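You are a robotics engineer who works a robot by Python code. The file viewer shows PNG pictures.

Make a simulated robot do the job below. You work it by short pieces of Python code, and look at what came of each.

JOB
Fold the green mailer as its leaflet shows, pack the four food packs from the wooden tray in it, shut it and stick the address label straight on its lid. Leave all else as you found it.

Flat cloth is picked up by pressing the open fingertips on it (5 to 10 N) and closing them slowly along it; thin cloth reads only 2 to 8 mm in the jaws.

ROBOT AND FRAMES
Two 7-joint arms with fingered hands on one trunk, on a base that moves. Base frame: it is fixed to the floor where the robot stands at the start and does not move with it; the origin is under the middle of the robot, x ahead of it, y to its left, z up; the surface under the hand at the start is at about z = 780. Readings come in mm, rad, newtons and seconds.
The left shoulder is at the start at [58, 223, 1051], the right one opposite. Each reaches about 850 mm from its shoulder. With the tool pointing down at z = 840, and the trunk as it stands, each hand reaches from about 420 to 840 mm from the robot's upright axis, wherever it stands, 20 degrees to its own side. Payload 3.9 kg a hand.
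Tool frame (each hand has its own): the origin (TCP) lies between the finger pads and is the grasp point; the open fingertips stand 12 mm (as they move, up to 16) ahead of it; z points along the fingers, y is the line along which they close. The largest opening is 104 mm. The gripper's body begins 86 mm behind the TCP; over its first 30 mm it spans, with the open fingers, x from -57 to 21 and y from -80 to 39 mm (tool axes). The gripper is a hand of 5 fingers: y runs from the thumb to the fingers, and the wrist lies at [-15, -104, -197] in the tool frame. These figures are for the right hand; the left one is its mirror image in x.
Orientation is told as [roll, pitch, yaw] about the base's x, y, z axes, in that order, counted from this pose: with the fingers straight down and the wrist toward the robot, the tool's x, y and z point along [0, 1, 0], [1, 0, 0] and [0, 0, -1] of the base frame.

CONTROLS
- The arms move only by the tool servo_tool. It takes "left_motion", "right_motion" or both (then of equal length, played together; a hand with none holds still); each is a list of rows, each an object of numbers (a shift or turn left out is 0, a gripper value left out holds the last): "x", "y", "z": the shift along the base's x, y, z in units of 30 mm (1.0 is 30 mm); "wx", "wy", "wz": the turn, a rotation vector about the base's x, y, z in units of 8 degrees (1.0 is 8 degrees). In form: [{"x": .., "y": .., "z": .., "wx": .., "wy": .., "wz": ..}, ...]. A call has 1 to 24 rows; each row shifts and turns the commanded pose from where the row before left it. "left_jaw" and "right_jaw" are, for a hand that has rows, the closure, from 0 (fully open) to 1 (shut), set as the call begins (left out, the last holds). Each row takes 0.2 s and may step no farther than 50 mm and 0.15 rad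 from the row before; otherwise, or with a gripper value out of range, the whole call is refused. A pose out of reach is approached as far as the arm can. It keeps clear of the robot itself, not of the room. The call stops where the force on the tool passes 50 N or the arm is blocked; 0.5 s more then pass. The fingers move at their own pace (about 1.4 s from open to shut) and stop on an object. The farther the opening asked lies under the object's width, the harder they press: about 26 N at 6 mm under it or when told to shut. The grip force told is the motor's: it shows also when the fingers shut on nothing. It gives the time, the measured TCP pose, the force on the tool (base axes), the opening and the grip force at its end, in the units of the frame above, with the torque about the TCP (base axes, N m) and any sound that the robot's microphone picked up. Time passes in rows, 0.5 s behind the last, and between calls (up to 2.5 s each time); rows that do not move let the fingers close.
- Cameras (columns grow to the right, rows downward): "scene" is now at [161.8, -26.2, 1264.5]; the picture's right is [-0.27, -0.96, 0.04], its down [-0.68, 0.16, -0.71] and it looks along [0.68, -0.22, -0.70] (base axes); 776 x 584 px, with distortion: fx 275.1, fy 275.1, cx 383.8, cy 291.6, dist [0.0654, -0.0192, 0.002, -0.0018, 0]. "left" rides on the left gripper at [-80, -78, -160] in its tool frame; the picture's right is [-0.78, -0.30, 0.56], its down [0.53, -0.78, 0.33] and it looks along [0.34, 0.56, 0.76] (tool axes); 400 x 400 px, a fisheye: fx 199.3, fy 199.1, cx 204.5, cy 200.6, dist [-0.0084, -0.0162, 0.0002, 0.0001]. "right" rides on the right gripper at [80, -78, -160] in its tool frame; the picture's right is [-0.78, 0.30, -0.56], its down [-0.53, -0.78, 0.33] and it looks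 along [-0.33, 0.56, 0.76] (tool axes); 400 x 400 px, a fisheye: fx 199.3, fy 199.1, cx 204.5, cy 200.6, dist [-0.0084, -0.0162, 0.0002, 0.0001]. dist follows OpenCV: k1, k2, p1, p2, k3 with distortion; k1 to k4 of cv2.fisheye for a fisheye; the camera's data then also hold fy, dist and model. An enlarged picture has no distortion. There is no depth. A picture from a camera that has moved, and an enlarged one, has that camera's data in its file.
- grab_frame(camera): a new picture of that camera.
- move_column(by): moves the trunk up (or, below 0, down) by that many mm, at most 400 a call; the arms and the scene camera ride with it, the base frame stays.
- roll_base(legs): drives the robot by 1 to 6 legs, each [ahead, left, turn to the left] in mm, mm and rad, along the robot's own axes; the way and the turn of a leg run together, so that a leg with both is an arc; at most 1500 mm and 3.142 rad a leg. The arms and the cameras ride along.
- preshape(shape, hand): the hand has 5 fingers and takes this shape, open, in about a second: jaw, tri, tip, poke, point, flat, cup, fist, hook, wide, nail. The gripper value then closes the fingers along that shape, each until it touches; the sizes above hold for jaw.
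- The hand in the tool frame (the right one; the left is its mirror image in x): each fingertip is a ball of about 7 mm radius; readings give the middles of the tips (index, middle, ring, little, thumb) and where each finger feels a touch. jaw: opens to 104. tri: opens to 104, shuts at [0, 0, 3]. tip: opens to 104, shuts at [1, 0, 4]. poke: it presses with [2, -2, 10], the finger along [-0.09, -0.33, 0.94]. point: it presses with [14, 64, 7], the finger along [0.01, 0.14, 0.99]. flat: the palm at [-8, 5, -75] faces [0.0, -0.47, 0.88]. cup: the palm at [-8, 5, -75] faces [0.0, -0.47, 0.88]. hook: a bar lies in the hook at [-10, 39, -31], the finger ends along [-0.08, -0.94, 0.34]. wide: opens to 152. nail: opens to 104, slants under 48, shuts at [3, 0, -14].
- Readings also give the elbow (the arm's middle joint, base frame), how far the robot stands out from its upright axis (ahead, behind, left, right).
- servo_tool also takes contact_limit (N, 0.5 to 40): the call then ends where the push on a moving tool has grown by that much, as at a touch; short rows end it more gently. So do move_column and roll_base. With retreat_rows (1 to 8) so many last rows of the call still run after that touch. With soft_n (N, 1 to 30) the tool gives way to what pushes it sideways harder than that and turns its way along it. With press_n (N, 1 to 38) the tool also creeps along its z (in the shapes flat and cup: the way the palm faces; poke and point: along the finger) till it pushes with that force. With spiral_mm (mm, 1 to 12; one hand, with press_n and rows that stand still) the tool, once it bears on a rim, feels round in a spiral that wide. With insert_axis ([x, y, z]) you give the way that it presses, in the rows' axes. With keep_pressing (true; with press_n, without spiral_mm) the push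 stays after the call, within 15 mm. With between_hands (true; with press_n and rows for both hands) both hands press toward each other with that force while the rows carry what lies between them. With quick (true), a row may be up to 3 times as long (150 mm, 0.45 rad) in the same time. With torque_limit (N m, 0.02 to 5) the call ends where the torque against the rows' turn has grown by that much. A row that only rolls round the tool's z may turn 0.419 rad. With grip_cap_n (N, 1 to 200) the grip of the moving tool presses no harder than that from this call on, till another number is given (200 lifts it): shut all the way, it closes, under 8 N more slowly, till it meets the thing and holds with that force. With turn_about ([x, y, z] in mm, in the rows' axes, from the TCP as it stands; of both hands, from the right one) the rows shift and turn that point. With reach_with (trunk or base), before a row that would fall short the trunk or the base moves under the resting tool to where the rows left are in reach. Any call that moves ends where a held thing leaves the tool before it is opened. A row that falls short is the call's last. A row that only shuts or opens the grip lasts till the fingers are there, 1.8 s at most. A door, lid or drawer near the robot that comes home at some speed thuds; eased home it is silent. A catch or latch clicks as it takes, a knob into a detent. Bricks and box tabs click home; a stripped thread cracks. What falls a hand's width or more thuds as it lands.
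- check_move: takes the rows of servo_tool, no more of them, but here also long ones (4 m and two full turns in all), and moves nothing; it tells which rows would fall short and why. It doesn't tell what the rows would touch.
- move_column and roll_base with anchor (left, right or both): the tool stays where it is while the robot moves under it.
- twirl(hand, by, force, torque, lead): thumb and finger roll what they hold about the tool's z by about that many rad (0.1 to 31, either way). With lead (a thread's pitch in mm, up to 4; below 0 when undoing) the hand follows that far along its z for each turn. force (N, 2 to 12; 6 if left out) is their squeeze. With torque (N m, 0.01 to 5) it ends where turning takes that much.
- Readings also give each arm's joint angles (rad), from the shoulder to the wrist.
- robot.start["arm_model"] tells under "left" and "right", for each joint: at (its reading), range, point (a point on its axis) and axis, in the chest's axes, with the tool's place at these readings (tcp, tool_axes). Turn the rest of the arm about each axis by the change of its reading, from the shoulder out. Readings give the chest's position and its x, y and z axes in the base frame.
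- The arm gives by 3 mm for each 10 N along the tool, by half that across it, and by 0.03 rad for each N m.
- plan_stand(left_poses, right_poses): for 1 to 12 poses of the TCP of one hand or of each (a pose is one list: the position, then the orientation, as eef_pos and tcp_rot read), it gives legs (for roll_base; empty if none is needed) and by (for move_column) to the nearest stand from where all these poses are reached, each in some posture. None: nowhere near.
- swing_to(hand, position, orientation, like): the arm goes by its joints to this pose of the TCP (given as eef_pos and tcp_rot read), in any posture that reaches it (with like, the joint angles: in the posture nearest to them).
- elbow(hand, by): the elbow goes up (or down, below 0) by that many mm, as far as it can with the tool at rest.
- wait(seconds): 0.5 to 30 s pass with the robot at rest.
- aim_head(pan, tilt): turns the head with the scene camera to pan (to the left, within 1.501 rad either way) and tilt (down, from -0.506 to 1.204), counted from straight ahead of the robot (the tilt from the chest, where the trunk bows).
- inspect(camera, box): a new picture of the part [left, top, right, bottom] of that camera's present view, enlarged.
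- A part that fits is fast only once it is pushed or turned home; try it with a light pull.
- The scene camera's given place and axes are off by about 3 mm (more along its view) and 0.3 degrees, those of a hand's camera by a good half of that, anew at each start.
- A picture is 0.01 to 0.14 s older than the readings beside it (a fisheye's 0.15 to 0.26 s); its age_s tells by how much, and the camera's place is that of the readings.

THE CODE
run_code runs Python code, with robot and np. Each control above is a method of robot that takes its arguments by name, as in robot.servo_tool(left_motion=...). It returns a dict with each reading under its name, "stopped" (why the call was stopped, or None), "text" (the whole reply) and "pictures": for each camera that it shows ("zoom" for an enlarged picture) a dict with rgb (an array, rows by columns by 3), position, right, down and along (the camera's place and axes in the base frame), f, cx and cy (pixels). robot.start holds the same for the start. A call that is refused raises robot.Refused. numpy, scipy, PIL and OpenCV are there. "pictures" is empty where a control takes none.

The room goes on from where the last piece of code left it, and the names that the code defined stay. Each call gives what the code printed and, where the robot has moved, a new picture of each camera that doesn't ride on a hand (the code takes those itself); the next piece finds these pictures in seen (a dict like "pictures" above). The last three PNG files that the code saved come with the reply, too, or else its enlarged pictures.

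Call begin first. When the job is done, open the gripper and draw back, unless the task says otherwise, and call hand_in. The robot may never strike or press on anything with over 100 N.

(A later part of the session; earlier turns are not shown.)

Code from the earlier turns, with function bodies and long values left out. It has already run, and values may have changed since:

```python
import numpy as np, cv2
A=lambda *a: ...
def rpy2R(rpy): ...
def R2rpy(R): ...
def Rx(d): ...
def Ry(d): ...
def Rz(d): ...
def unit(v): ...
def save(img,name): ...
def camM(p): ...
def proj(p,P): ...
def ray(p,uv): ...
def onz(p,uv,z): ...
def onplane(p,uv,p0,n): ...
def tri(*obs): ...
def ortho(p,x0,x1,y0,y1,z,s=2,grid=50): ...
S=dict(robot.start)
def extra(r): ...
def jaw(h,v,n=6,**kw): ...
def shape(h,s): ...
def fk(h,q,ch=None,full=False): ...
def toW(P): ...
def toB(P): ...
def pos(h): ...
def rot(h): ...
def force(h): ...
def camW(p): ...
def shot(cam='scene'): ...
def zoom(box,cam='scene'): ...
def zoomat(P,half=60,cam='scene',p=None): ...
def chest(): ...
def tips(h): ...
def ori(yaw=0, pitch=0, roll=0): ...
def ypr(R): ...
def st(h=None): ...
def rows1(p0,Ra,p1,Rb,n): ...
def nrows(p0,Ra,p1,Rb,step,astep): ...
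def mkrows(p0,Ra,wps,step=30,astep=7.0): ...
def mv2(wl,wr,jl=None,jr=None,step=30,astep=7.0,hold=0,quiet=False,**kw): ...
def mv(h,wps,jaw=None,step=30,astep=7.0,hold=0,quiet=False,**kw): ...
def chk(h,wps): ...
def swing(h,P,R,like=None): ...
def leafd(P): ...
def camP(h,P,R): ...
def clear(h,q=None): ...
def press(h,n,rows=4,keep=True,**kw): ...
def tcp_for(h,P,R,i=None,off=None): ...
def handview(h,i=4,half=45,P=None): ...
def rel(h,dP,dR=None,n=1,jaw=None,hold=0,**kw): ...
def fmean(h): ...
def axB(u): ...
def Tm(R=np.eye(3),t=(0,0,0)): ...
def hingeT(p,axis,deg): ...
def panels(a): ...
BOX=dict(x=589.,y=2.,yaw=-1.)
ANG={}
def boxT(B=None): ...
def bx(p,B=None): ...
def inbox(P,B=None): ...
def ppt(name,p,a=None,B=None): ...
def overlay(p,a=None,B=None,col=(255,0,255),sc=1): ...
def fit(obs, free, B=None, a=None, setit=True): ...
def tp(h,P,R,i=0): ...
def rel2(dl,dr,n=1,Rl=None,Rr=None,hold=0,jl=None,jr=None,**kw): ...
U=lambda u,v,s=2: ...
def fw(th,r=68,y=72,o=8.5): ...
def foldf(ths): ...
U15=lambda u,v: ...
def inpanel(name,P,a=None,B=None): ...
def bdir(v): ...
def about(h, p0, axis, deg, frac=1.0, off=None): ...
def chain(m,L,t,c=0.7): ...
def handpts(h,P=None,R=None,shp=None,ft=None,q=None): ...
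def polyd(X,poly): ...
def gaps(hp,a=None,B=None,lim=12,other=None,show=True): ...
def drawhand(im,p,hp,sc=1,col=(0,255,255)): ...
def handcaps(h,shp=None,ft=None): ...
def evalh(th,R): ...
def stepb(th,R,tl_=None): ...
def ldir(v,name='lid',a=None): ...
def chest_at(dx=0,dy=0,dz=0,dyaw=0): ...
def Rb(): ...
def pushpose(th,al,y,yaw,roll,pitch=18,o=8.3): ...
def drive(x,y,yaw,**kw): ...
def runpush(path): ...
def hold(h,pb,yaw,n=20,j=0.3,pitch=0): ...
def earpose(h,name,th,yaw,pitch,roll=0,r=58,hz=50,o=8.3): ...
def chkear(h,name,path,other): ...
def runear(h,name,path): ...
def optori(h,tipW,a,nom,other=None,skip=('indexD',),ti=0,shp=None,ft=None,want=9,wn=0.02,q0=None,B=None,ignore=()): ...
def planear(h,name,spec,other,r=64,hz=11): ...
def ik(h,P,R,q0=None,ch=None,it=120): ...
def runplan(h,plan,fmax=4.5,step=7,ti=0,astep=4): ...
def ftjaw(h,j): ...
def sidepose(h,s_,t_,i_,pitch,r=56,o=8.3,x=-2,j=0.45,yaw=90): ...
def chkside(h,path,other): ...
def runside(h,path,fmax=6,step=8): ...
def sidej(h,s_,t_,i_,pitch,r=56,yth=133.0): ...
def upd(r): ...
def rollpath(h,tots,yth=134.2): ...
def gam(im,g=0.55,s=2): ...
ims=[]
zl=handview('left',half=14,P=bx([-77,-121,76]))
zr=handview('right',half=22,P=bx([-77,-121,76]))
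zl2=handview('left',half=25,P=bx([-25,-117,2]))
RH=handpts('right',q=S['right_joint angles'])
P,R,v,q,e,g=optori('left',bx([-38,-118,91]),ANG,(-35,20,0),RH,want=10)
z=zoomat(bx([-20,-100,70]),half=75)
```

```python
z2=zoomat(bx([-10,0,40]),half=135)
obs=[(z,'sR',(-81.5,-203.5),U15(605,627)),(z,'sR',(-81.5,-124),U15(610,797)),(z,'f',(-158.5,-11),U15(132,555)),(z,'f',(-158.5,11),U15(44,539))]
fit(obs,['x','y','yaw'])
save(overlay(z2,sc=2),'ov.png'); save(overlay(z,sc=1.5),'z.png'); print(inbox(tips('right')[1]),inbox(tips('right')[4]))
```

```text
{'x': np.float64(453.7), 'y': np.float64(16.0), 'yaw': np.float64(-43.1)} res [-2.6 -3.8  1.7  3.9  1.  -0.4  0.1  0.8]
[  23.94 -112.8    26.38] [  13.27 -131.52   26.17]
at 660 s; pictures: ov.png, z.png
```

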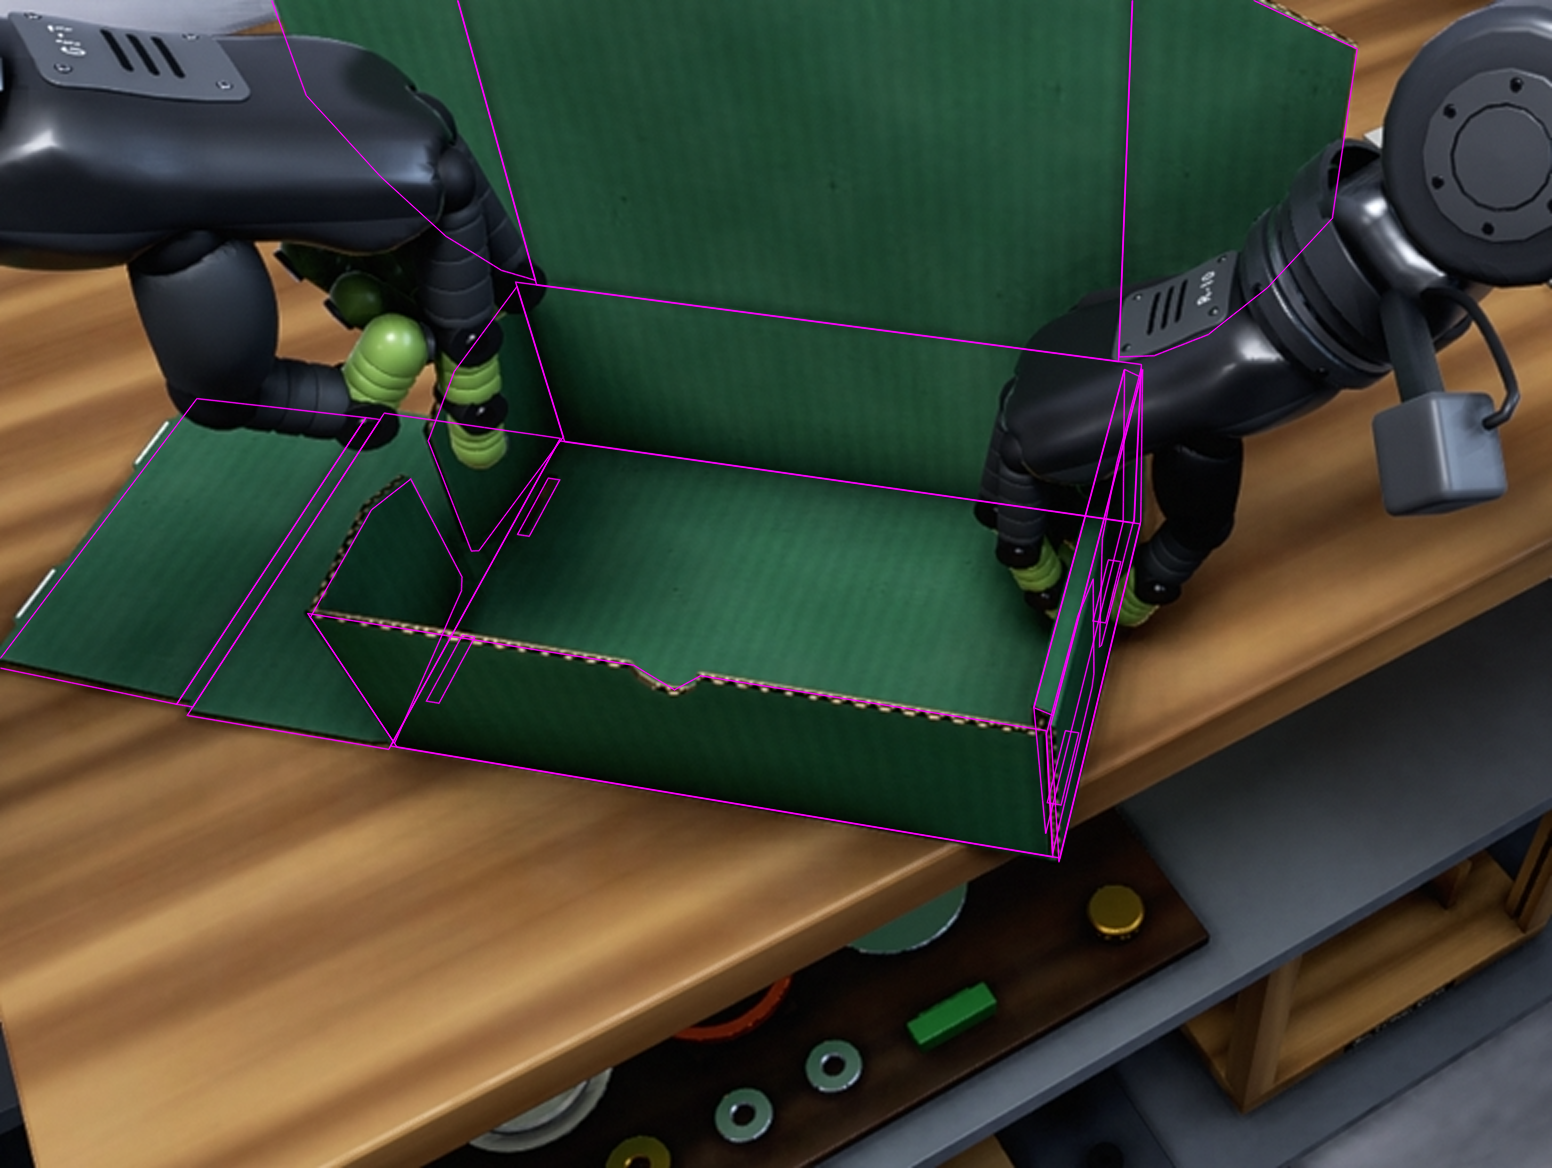

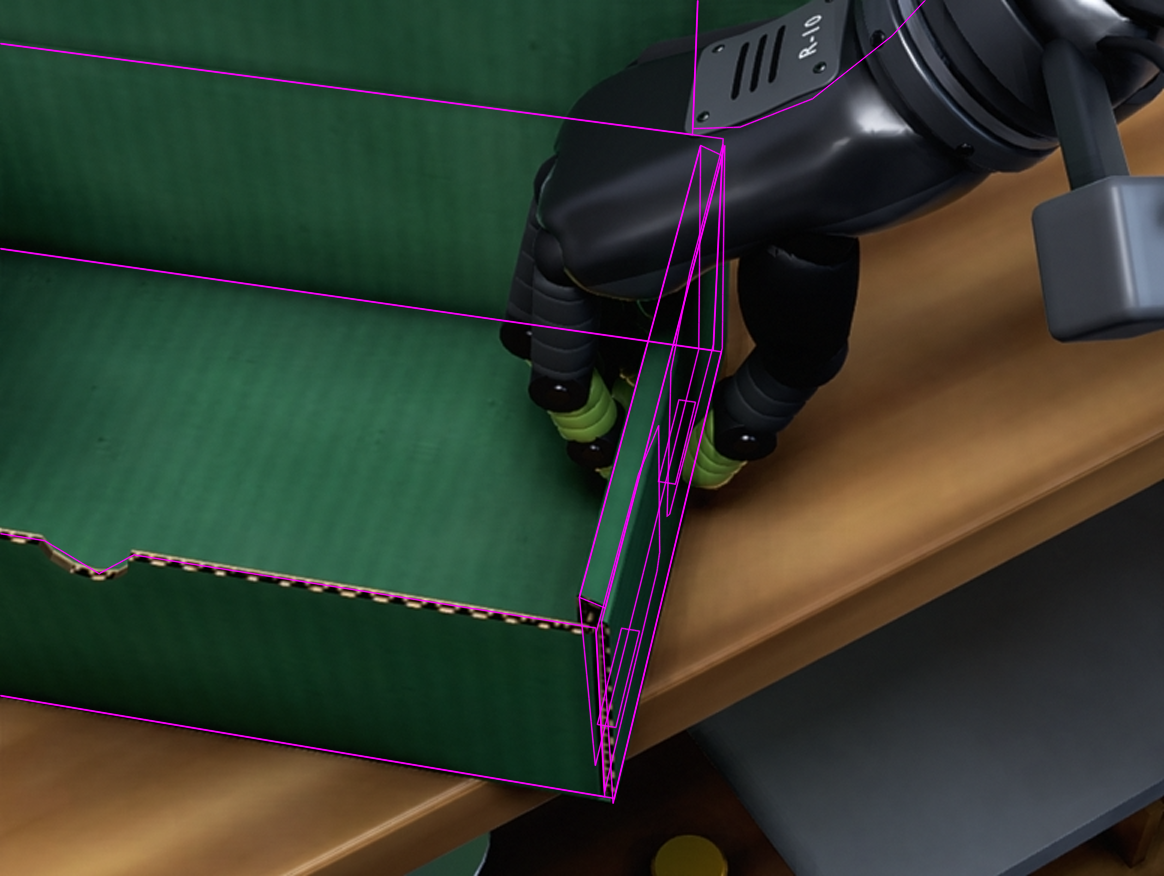

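```python
P,R,v,q,e,g=optori('left',bx([-32,-117.2,91]),ANG,(-35,22,0),RH,want=10); print(v,g)
mv('left',[(P+bdir([-30,60,60]),R),(P+A(0,0,25),R)],step=15,hold=2)
mv('left',[(P+A(0,0,6),R)],step=5,hold=2); print(inbox(tips('left')[0]),gaps(handpts('left'),lim=12,other=RH))
z=zoomat(bx([-32,-117,85]),half=35); im=overlay(z,sc=1.5); 
for Q in (tips('left')[0],bx([-32,-117,83])):
    uv=proj(z,Q)[0]*1.5; cv2.circle(im,(int(uv[0]),int(uv[1])),4,(255,255,0),2)
save(im,'z.png')
zr=handview('right',half=40,P=bx([-32,-117,85])); save(gam(zr['rgb'],0.8),'r.png')
```

```text
[-35.49  34.39   7.17] indexD-tR:0.8, indexD-iR:0.8, indexD-sR:4.5, indexD-efR:8.7
left pos [349.7 -45.4 899.9] ypr [-78.4  34.3   6.9] F [-0.2 -0.2 -0.8] w 0.1 ff 0.0 poke q [ 0.87  0.59 -0.77  2.26  0.56 -1.    0.35] elb [350. 405. 853.]
left pos [350.5 -44.3 883.3] ypr [-78.9  34.4   6.8] F [ 0.2 -0.4  0.5] w 0.1 ff 0.2 poke q [ 0.83  0.61 -0.78  2.24  0.55 -0.94  0.33] elb [344. 416. 849.]
[ -33.   -116.73   98.59] indexD-tR:8.4, indexD-iR:8.4, indexD-sR:11.8
at 665 s; pictures: scene, z.png, r.png
```

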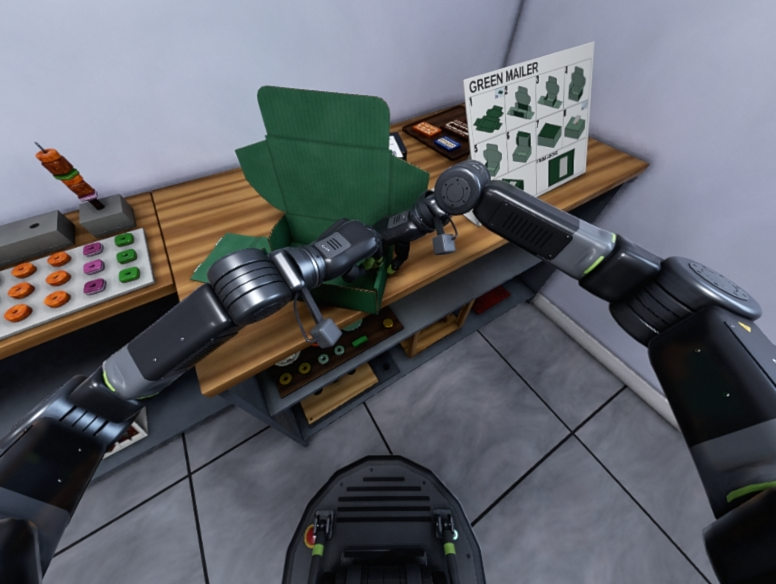

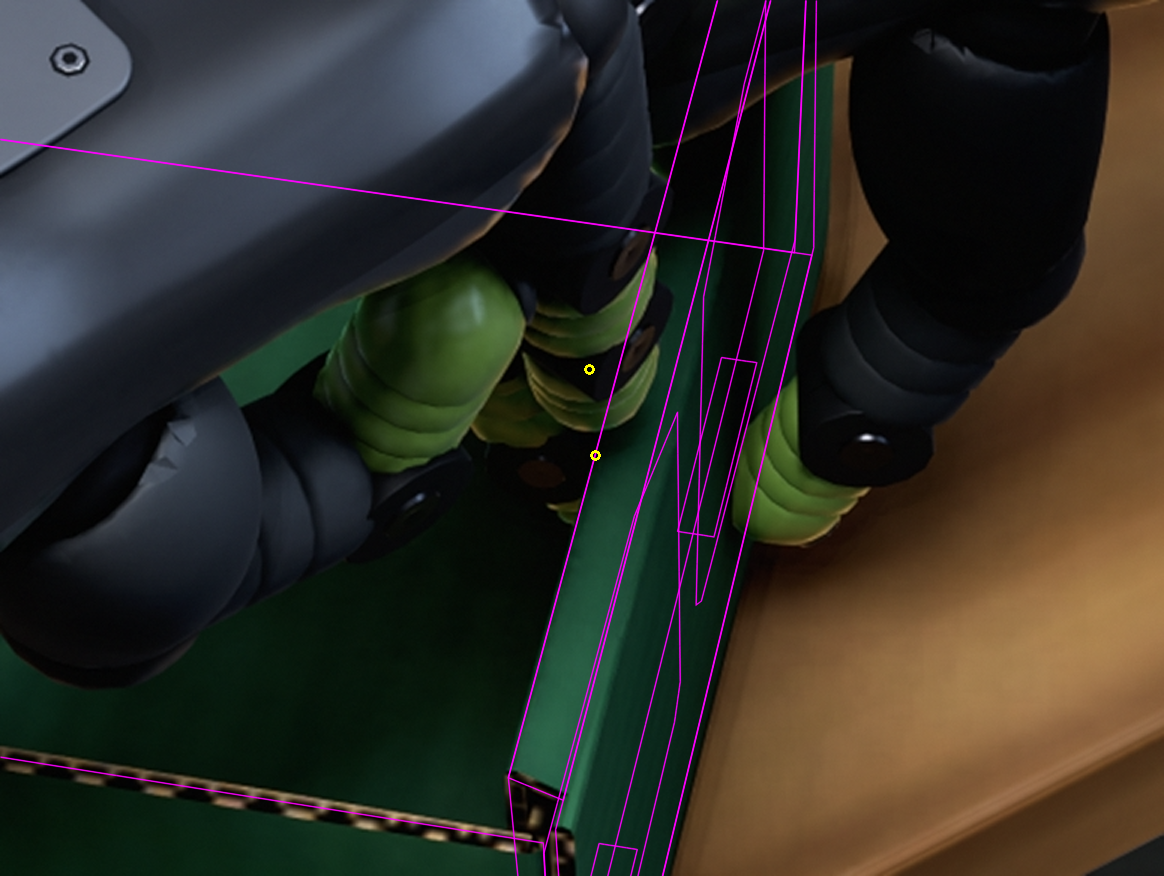

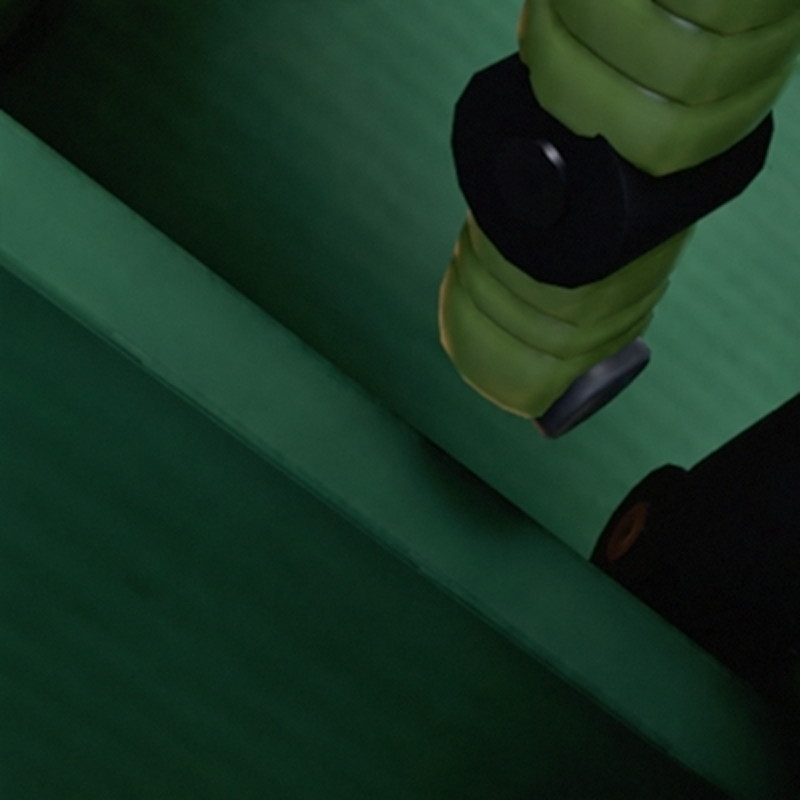

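```python
rel('left',bdir([0,-2,-4]),n=2)
rel('left',A(0,0,-8),n=6,contact_limit=3); print(inbox(tips('left')[0]))
ims=[]
for n in (8,15,22):
    r=rel('left',A(0,0,0),n=4,press_n=n,insert_axis=[0,0,-1],keep_pressing=True); print(n,inbox(tips('left')[0]),Rb().T@fmean('left'),S['left_touch'],'R',Rb().T@fmean('right'),S['right_width'])
    ims.append(zoomat(bx([-55,-119,82]),half=30)['rgb'])
    if inbox(tips('left')[0])[2]<82: break
save(np.hstack([cv2.resize(i,None,fx=0.8,fy=0.8) for i in ims]),'z.png')
```

```text
[ -32.79 -118.48   86.29]
8 [ -33.08 -120.39   88.38] [-0.32  0.1   5.03] [[-2.1, -2.0, 6.7], None, None, None, None] R [0.27 0.4  0.45] 9.0
15 [ -34.02 -121.2    85.2 ] [-1.1  -0.48 11.63] [[-1.4, -1.7, 6.3], None, None, None, None] R [0.9  0.62 0.75] 8.9
22 [ -32.8  -124.48   84.55] [-1.37 -1.94 19.04] [[-0.9, -0.1, 5.9], None, None, None, None] R [1.82 1.41 0.15] 8.9
at 670 s; pictures: scene, z.png
```

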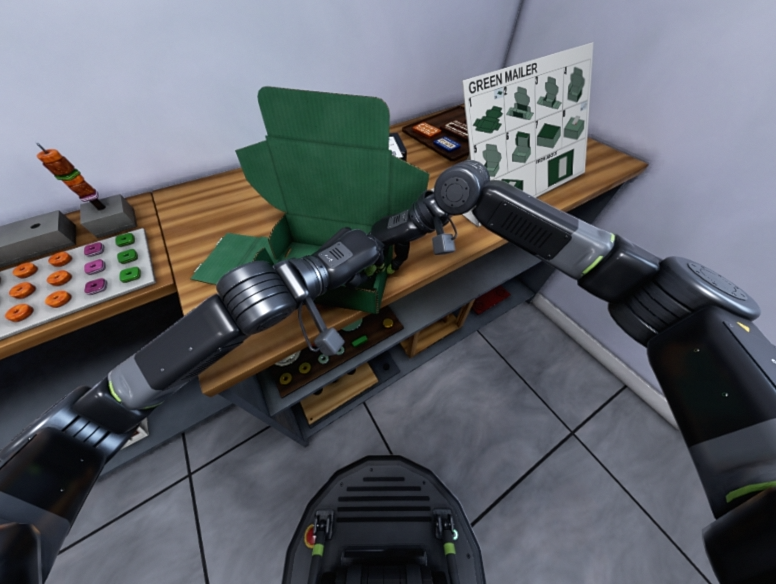

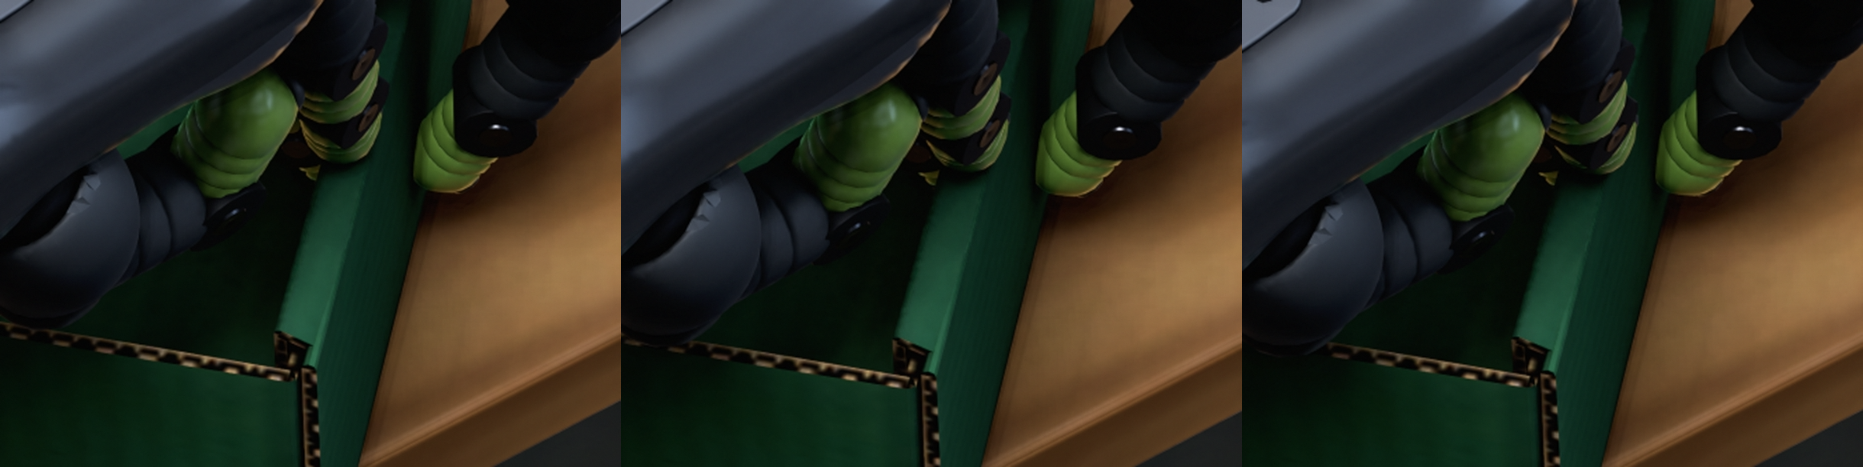

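```python
r=rel('left',A(0,0,0),n=4,press_n=4,insert_axis=[0,0,-1])
rel('left',A(0,0,4),n=2)
jaw('right',1.0,n=3,grip_cap_n=8); print(S['right_width'],S['right_finger_force'])
rel('left',bdir([0,4.5,0]),n=2,hold=1); print(inbox(tips('left')[0]))
ims=[zoomat(bx([-55,-119,82]),half=30)['rgb']]
rel('left',A(0,0,-8),n=6,contact_limit=3); print(inbox(tips('left')[0]))
for n in (10,18,26):
    r=rel('left',A(0,0,0),n=5,press_n=n,insert_axis=[0,0,-1],keep_pressing=True); print(n,inbox(tips('left')[0]),Rb().T@fmean('left'),S['left_touch'],'R',Rb().T@fmean('right'),S['right_width'])
    ims.append(zoomat(bx([-55,-119,82]),half=30)['rgb'])
    if inbox(tips('left')[0])[2]<81: break
while len(ims)<4: ims.append(ims[-1])
save(np.vstack([np.hstack(ims[:2]),np.hstack(ims[2:])]),'z.png')
```

```text
10.1 7.6
[ -31.67 -115.85   88.07]
STOPPED stopped in row 4 (left hand): the force on the tool changed by as much as was asked; the commanded pose now lies on the row's line, as far along as the tool got
[ -32.13 -117.55   86.38]
10 [ -29.92 -116.21   84.97] [-1.03  1.91  7.41] [[-2.9, 5.4, 8.9], None, None, None, None] R [ 0.49 -0.58  0.48] 10.0
18 [ -30.99 -116.17   83.61] [-1.7   2.39 14.84] [[-2.6, 6.9, 9.6], None, None, None, None] R [ 1.84 -1.26  0.01] 10.4
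   SOUND> heard: click, click
   > heard: click, click
26 [ -31.4  -116.55   83.45] [-2.84  2.57 23.68] [[-1.5, 7.8, 10.0], None, None, None, None] R [ 1.89 -1.5  -0.26] 10.2
at 682 s; pictures: scene, z.png
```

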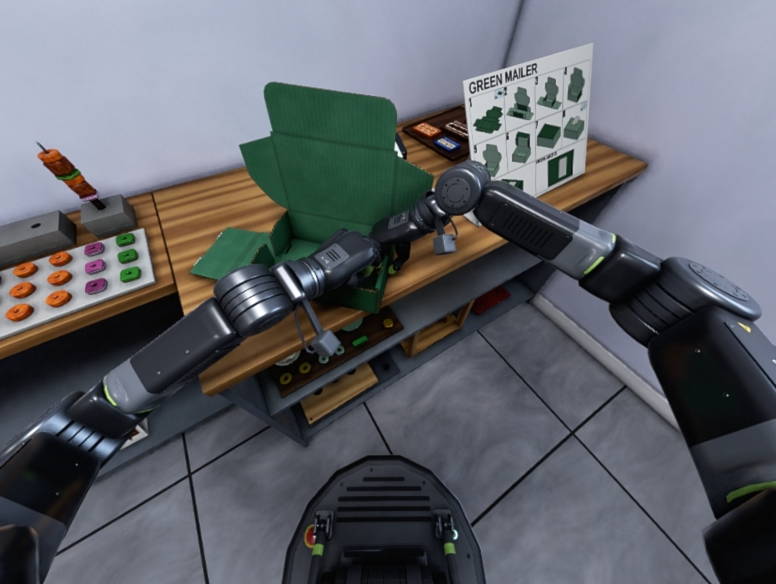

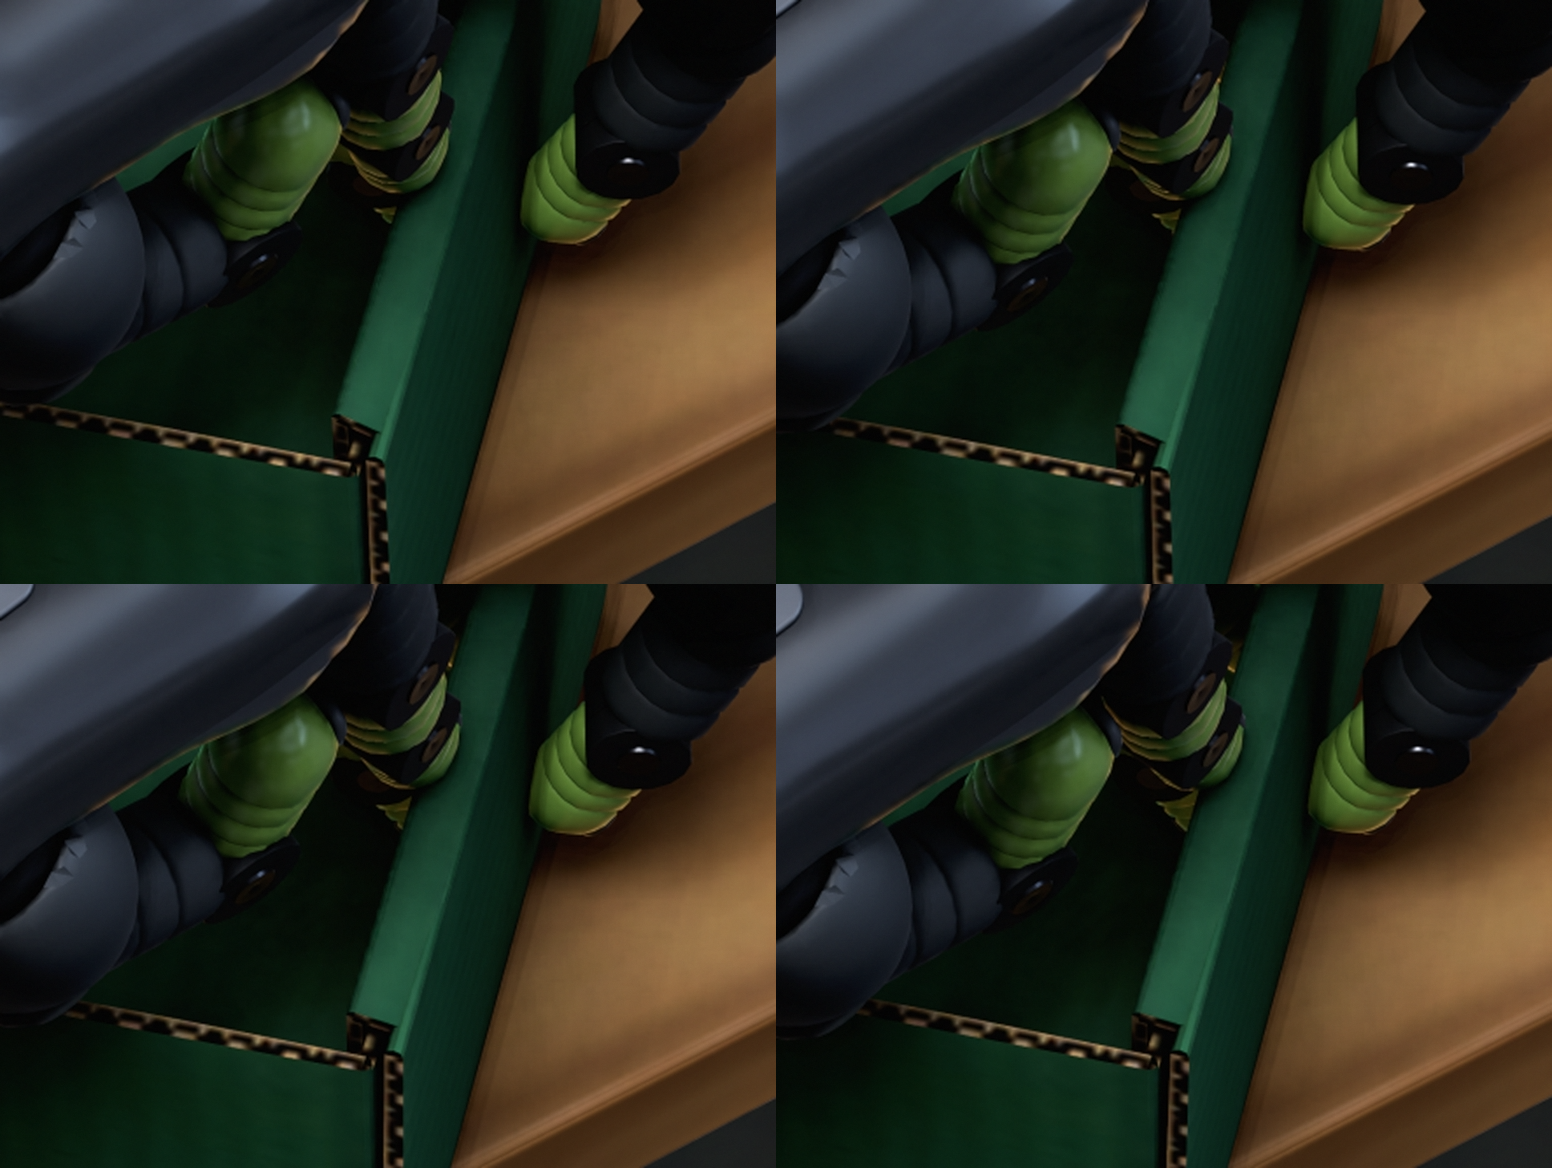

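```python
r=rel('left',A(0,0,0),n=4,press_n=3,insert_axis=[0,0,-1])
rel('left',A(0,0,25),n=4)
mv('left',[(pos('left')+bdir([-30,70,50]),None),(bx([-90,200,190]),Rb()@ori(-45,10))],step=20)
for j in (0.8,0.6): jaw('right',j,n=4); print(j,Rb().T@fmean('right'),S['right_width'],S['right_touch'])
z=zoomat(bx([-10,0,40]),half=135); ANG.update(sR=90,tR=88,iR=92); save(overlay(z,sc=2),'ov.png')
```

```text
left pos [525.1 224.4 969.9] ypr [-88.5  10.1  -0.1] F [-0.4  0.4 -0.6] w 0.1 ff 0.0 poke q [ 1.13  1.18 -0.48  1.7   1.85 -1.42 -0.55] elb [357. 554. 996.]
0.8 [ 0.01 -0.07  0.5 ] 20.4 None
0.6 [ 0.03 -0.01  0.01] 41.7 None
at 692 s; pictures: scene, ov.png
```

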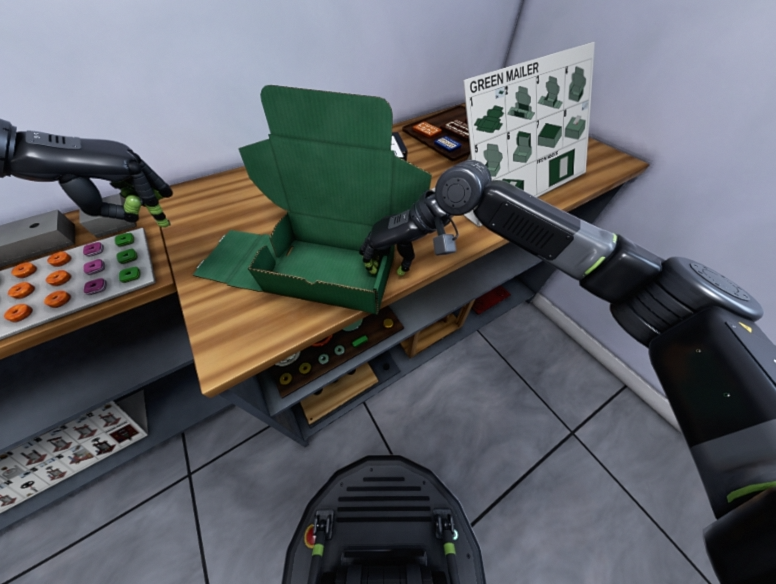

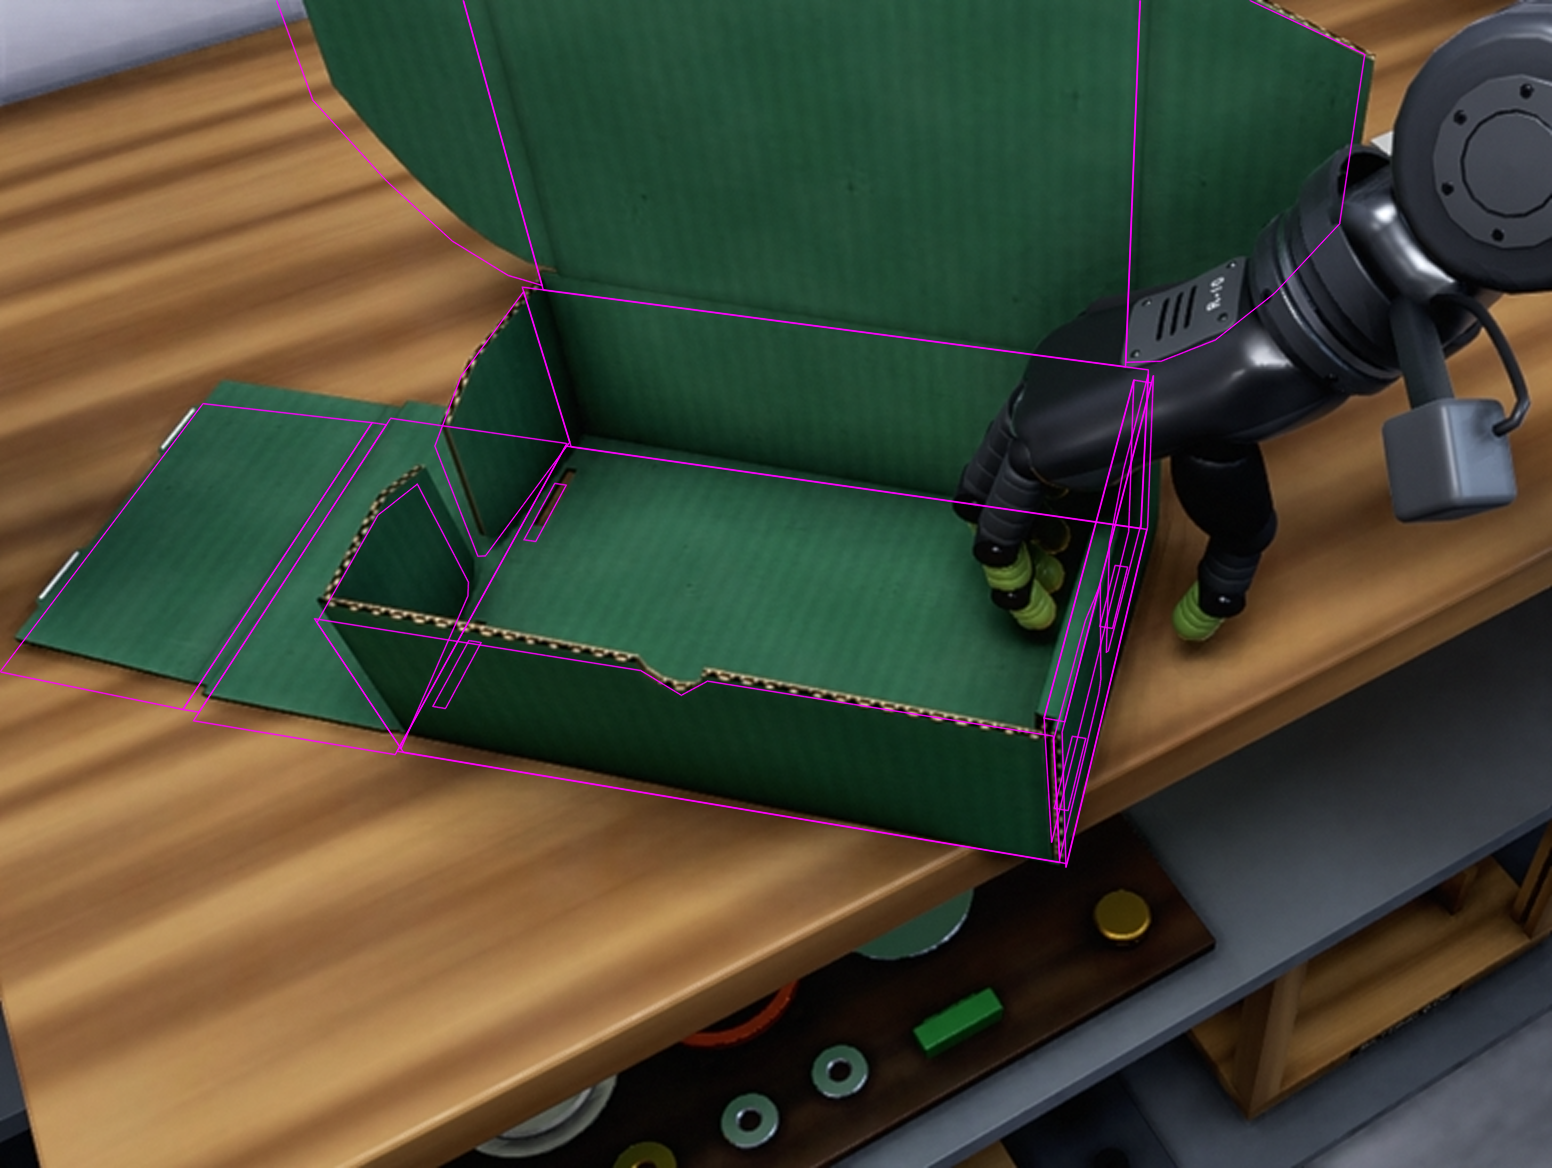

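```python
BOX.update(x=456.5,y=12.5,yaw=-44.5)
P0=pos('right'); R0_=rot('right'); pb=inbox(P0); print(pb)
Pf=A(442+pb[0],128+pb[1],P0[2]+1.5)
W=[(P0+A(20,3,1.5),Rz(22)@R0_),(P0+A(45,20,1.5),Rz(42)@R0_),(Pf,Rz(46)@R0_)]
chk('right',W)
q=None
for P,R in W:
    q,e1,e2,pts=ik('right',P,R,q); print(q.round(2),e1,pts[3].round(),pts[5].round(),clear('right',q))
```

```text
[  10.97 -123.5    31.7 ]
every row is in reach
right fingertips at the last pose, as now bent (base frame): [[454.0, 20.0, 811.0], [471.0, 18.0, 811.0], [488.0, 16.0, 815.0], [503.0, 15.0, 827.0], [454.0, -38.0, 809.0]]
[ 1.44  0.3  -1.19  1.18  1.78 -1.34 -1.02] 0.004770654799999376 [  78. -244.  970.] [ 374. -191. 1007.] {'upper': (333, 130), 'fore': (165, 132), 'wrist': (181, 101), 'cam': (270, 159)}
[ 1.52  0.05 -1.21  0.74  1.86 -1.58 -1.47] 0.24332997936997997 [ 135. -181.  993.] [ 438. -176. 1007.] {'upper': (324, 153), 'fore': (151, 155), 'wrist': (167, 101), 'cam': (233, 159)}
[ 1.57 -0.22 -1.22  0.43  1.85 -1.59 -1.58] 0.059888446851229814 [ 173. -104. 1012.] [ 476. -107. 1007.] {'upper': (350, 172), 'fore': (209, 169), 'wrist': (225, 101), 'cam': (274, 159)}
at 692 s; pictures: scene
```

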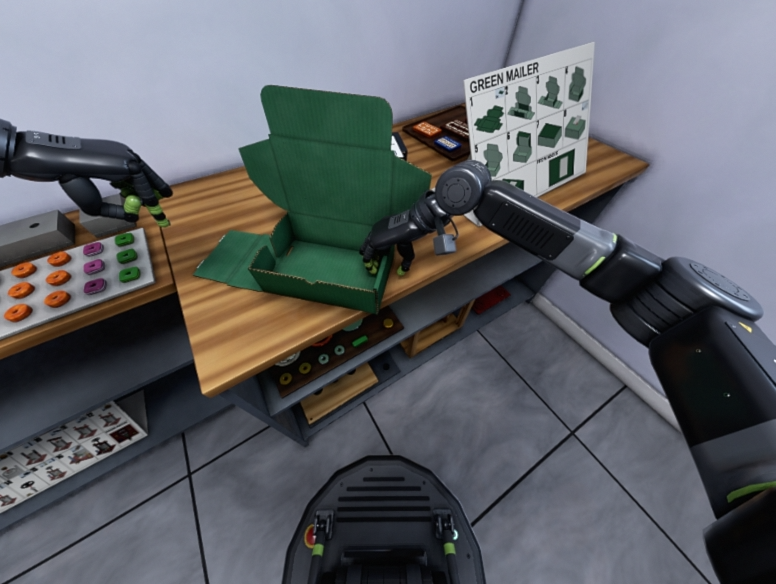

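```python
mv('left',[(A(380,330,1000),ori(-60,5))],quiet=True)
drive(-68,190,-10,anchor='right'); st(); print(inbox(pos('right')))
rel('right',bdir([0,-121.5-inbox(pos('right'))[1],0]),n=1)
jaw('right',1.0,n=7,grip_cap_n=20); print(S['right_width'],S['right_touch'])
P0=pos('right'); R0_=rot('right'); pb=inbox(P0)
Pf=A(442+pb[0],128+pb[1],P0[2]+1.5)
W=[(P0+A(20,3,1.5),Rz(22)@R0_),(P0+A(45,20,1.5),Rz(42)@R0_)]
mv('right',W,step=6,astep=2.5,hold=2)
z=zoomat(A(440,100,820),half=180); save(z['rgb'],'z0.png')
mv('right',[(Pf,Rz(46)@R0_)],step=6,astep=2.5,hold=2)
z=zoomat(A(440,128,820),half=180); save(overlay(z,B=dict(x=442,y=128,yaw=0),sc=2),'ov.png')
```

```text
base None [-70.1 188.1   0. ] -10.0
left pos [ 299.1  473.1 1001. ] ypr [-37.8   4.9  -0.2] F [-0.4 -0.2  0.5] w 0.1 ff 0.0 poke q [ 1.15  2.14 -0.65  2.35  2.17 -0.91 -0.15] elb [ -50.  700. 1163.]
right pos [376.6 -86.7 812.5] ypr [48.5  2.4 -0.2] F [-0.7  0.4  0.1] w 41.7 ff 0.1 jaw q [ 1.23  1.05 -1.1   1.92  1.52 -1.   -0.26] elb [  60. -340.  978.]
[  12.49 -126.74   31.  ]
1.7 [[5.6, 3.8, 3.2], [-10.7, 1.7, 3.5], [-26.6, -0.8, -1.2], [-42.2, -1.7, -13.3], [0.1, -6.2, 3.2]]
right pos [426.1 -62.5 814.4] ypr [90.1  2.3 -0.1] F [ 0.2 -0.1  0.4] w 1.4 ff 20.4 jaw q [ 1.34  0.69 -1.08  1.37  1.86 -1.46 -1.16] elb [ 155. -277.  966.]
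right pos [455.4   9.  813.7] ypr [94.8  2.2 -0.5] F [-0.7 -1.3  0.5] w 1.3 ff 19.8 jaw q [ 1.4   0.49 -1.12  1.24  1.82 -1.45 -1.16] elb [ 202. -222.  966.]
at 710 s; pictures: scene, z0.png, ov.png
```

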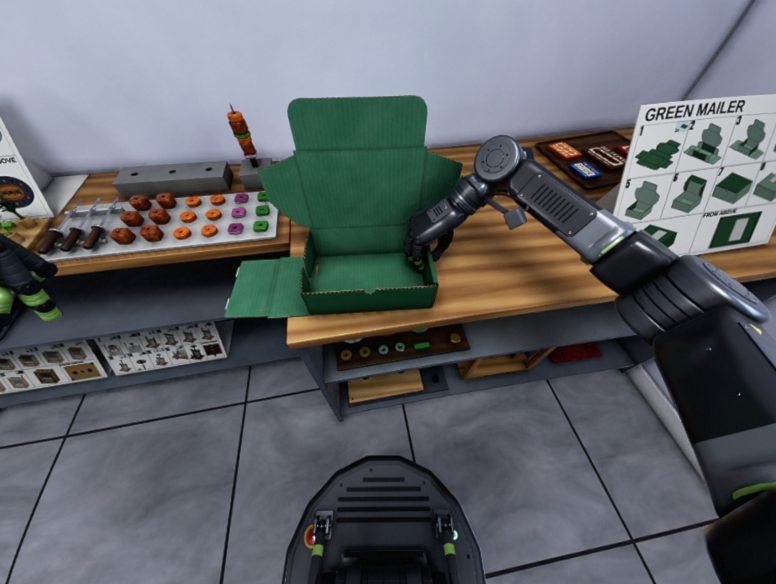

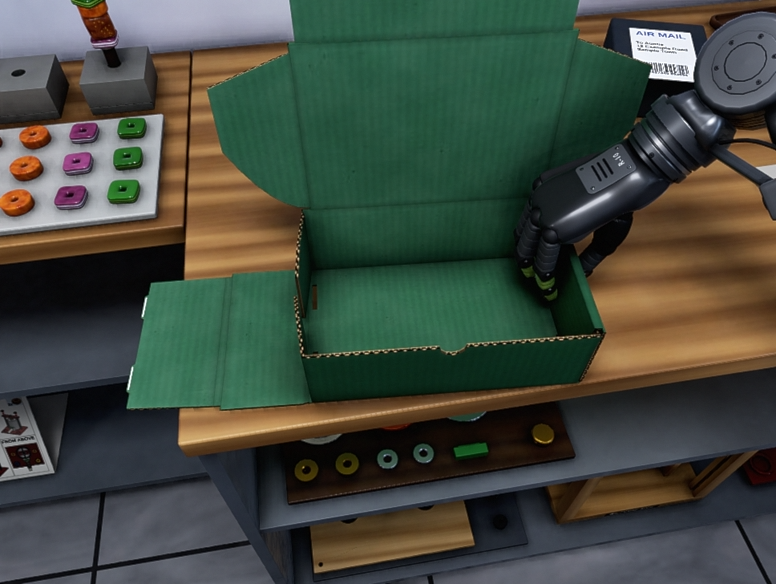

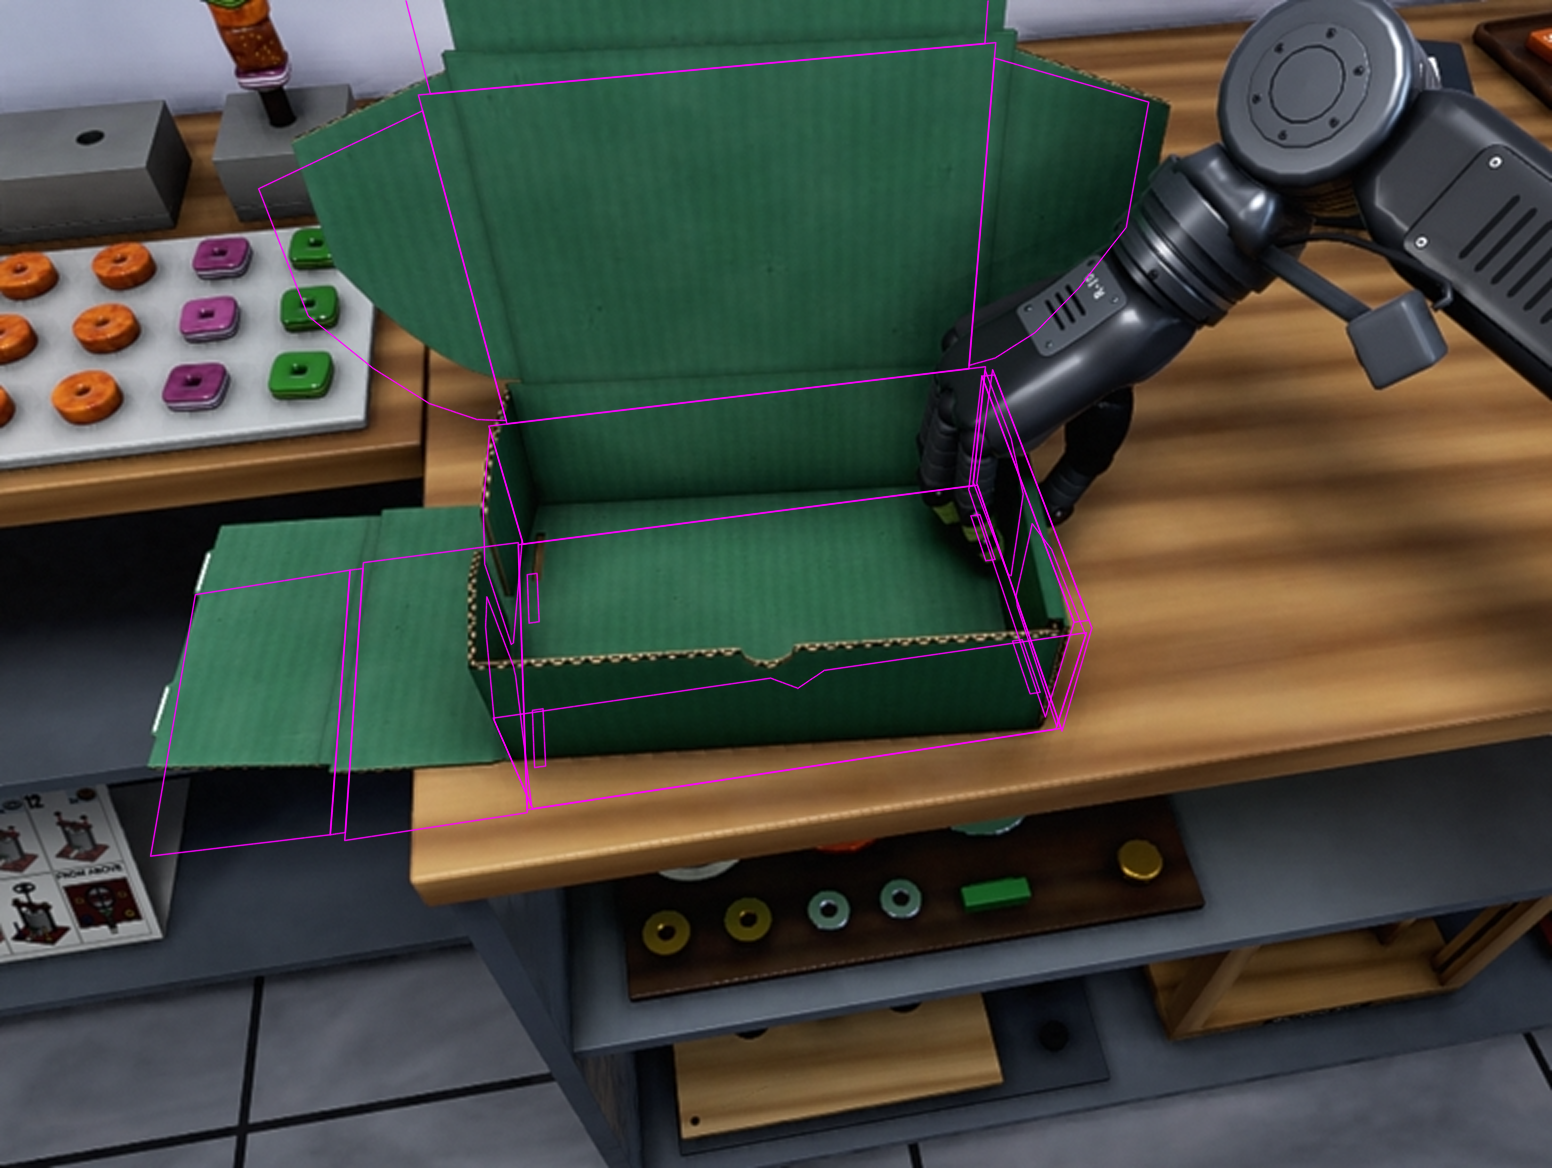

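```python
jaw('right',0.6,n=5); rel('right',A(0,0,85),n=6)
mv('right',[(A(380,-60,960),ori(50))],jaw=0.3)
drive(-60,330,-14)
z=zoomat(A(450,170,830),half=170); save(cv2.resize(z['rgb'],None,fx=2,fy=2,interpolation=cv2.INTER_CUBIC),'ov.png'); st()
```

```text
right pos [379.8 -60.5 961.1] ypr [49.7  0.3  0.2] F [-0.6 -0.3 -0.9] w 72.6 ff 0.1 jaw q [ 1.59  0.94 -1.04  1.88  1.69 -1.34 -0.11] elb [ 107. -327. 1038.]
base None [-56.1 331.6   0. ] -14.1
left pos [329.2 588.3 999.7] ypr [-42.    4.8  -0.3] F [-0.7 -0.3  0.3] w 0.1 ff 0.1 poke q [ 1.15  2.14 -0.65  2.35  2.17 -0.91 -0.15] elb [  -3.  842. 1162.]
right pos [371.4  50.7 959.9] ypr [45.9  0.2  0.1] F [-0.1  0.2 -1. ] w 72.6 ff 0.0 jaw q [ 1.58  0.93 -1.04  1.88  1.69 -1.34 -0.11] elb [  81. -197. 1039.]
at 718 s; pictures: scene, ov.png
```

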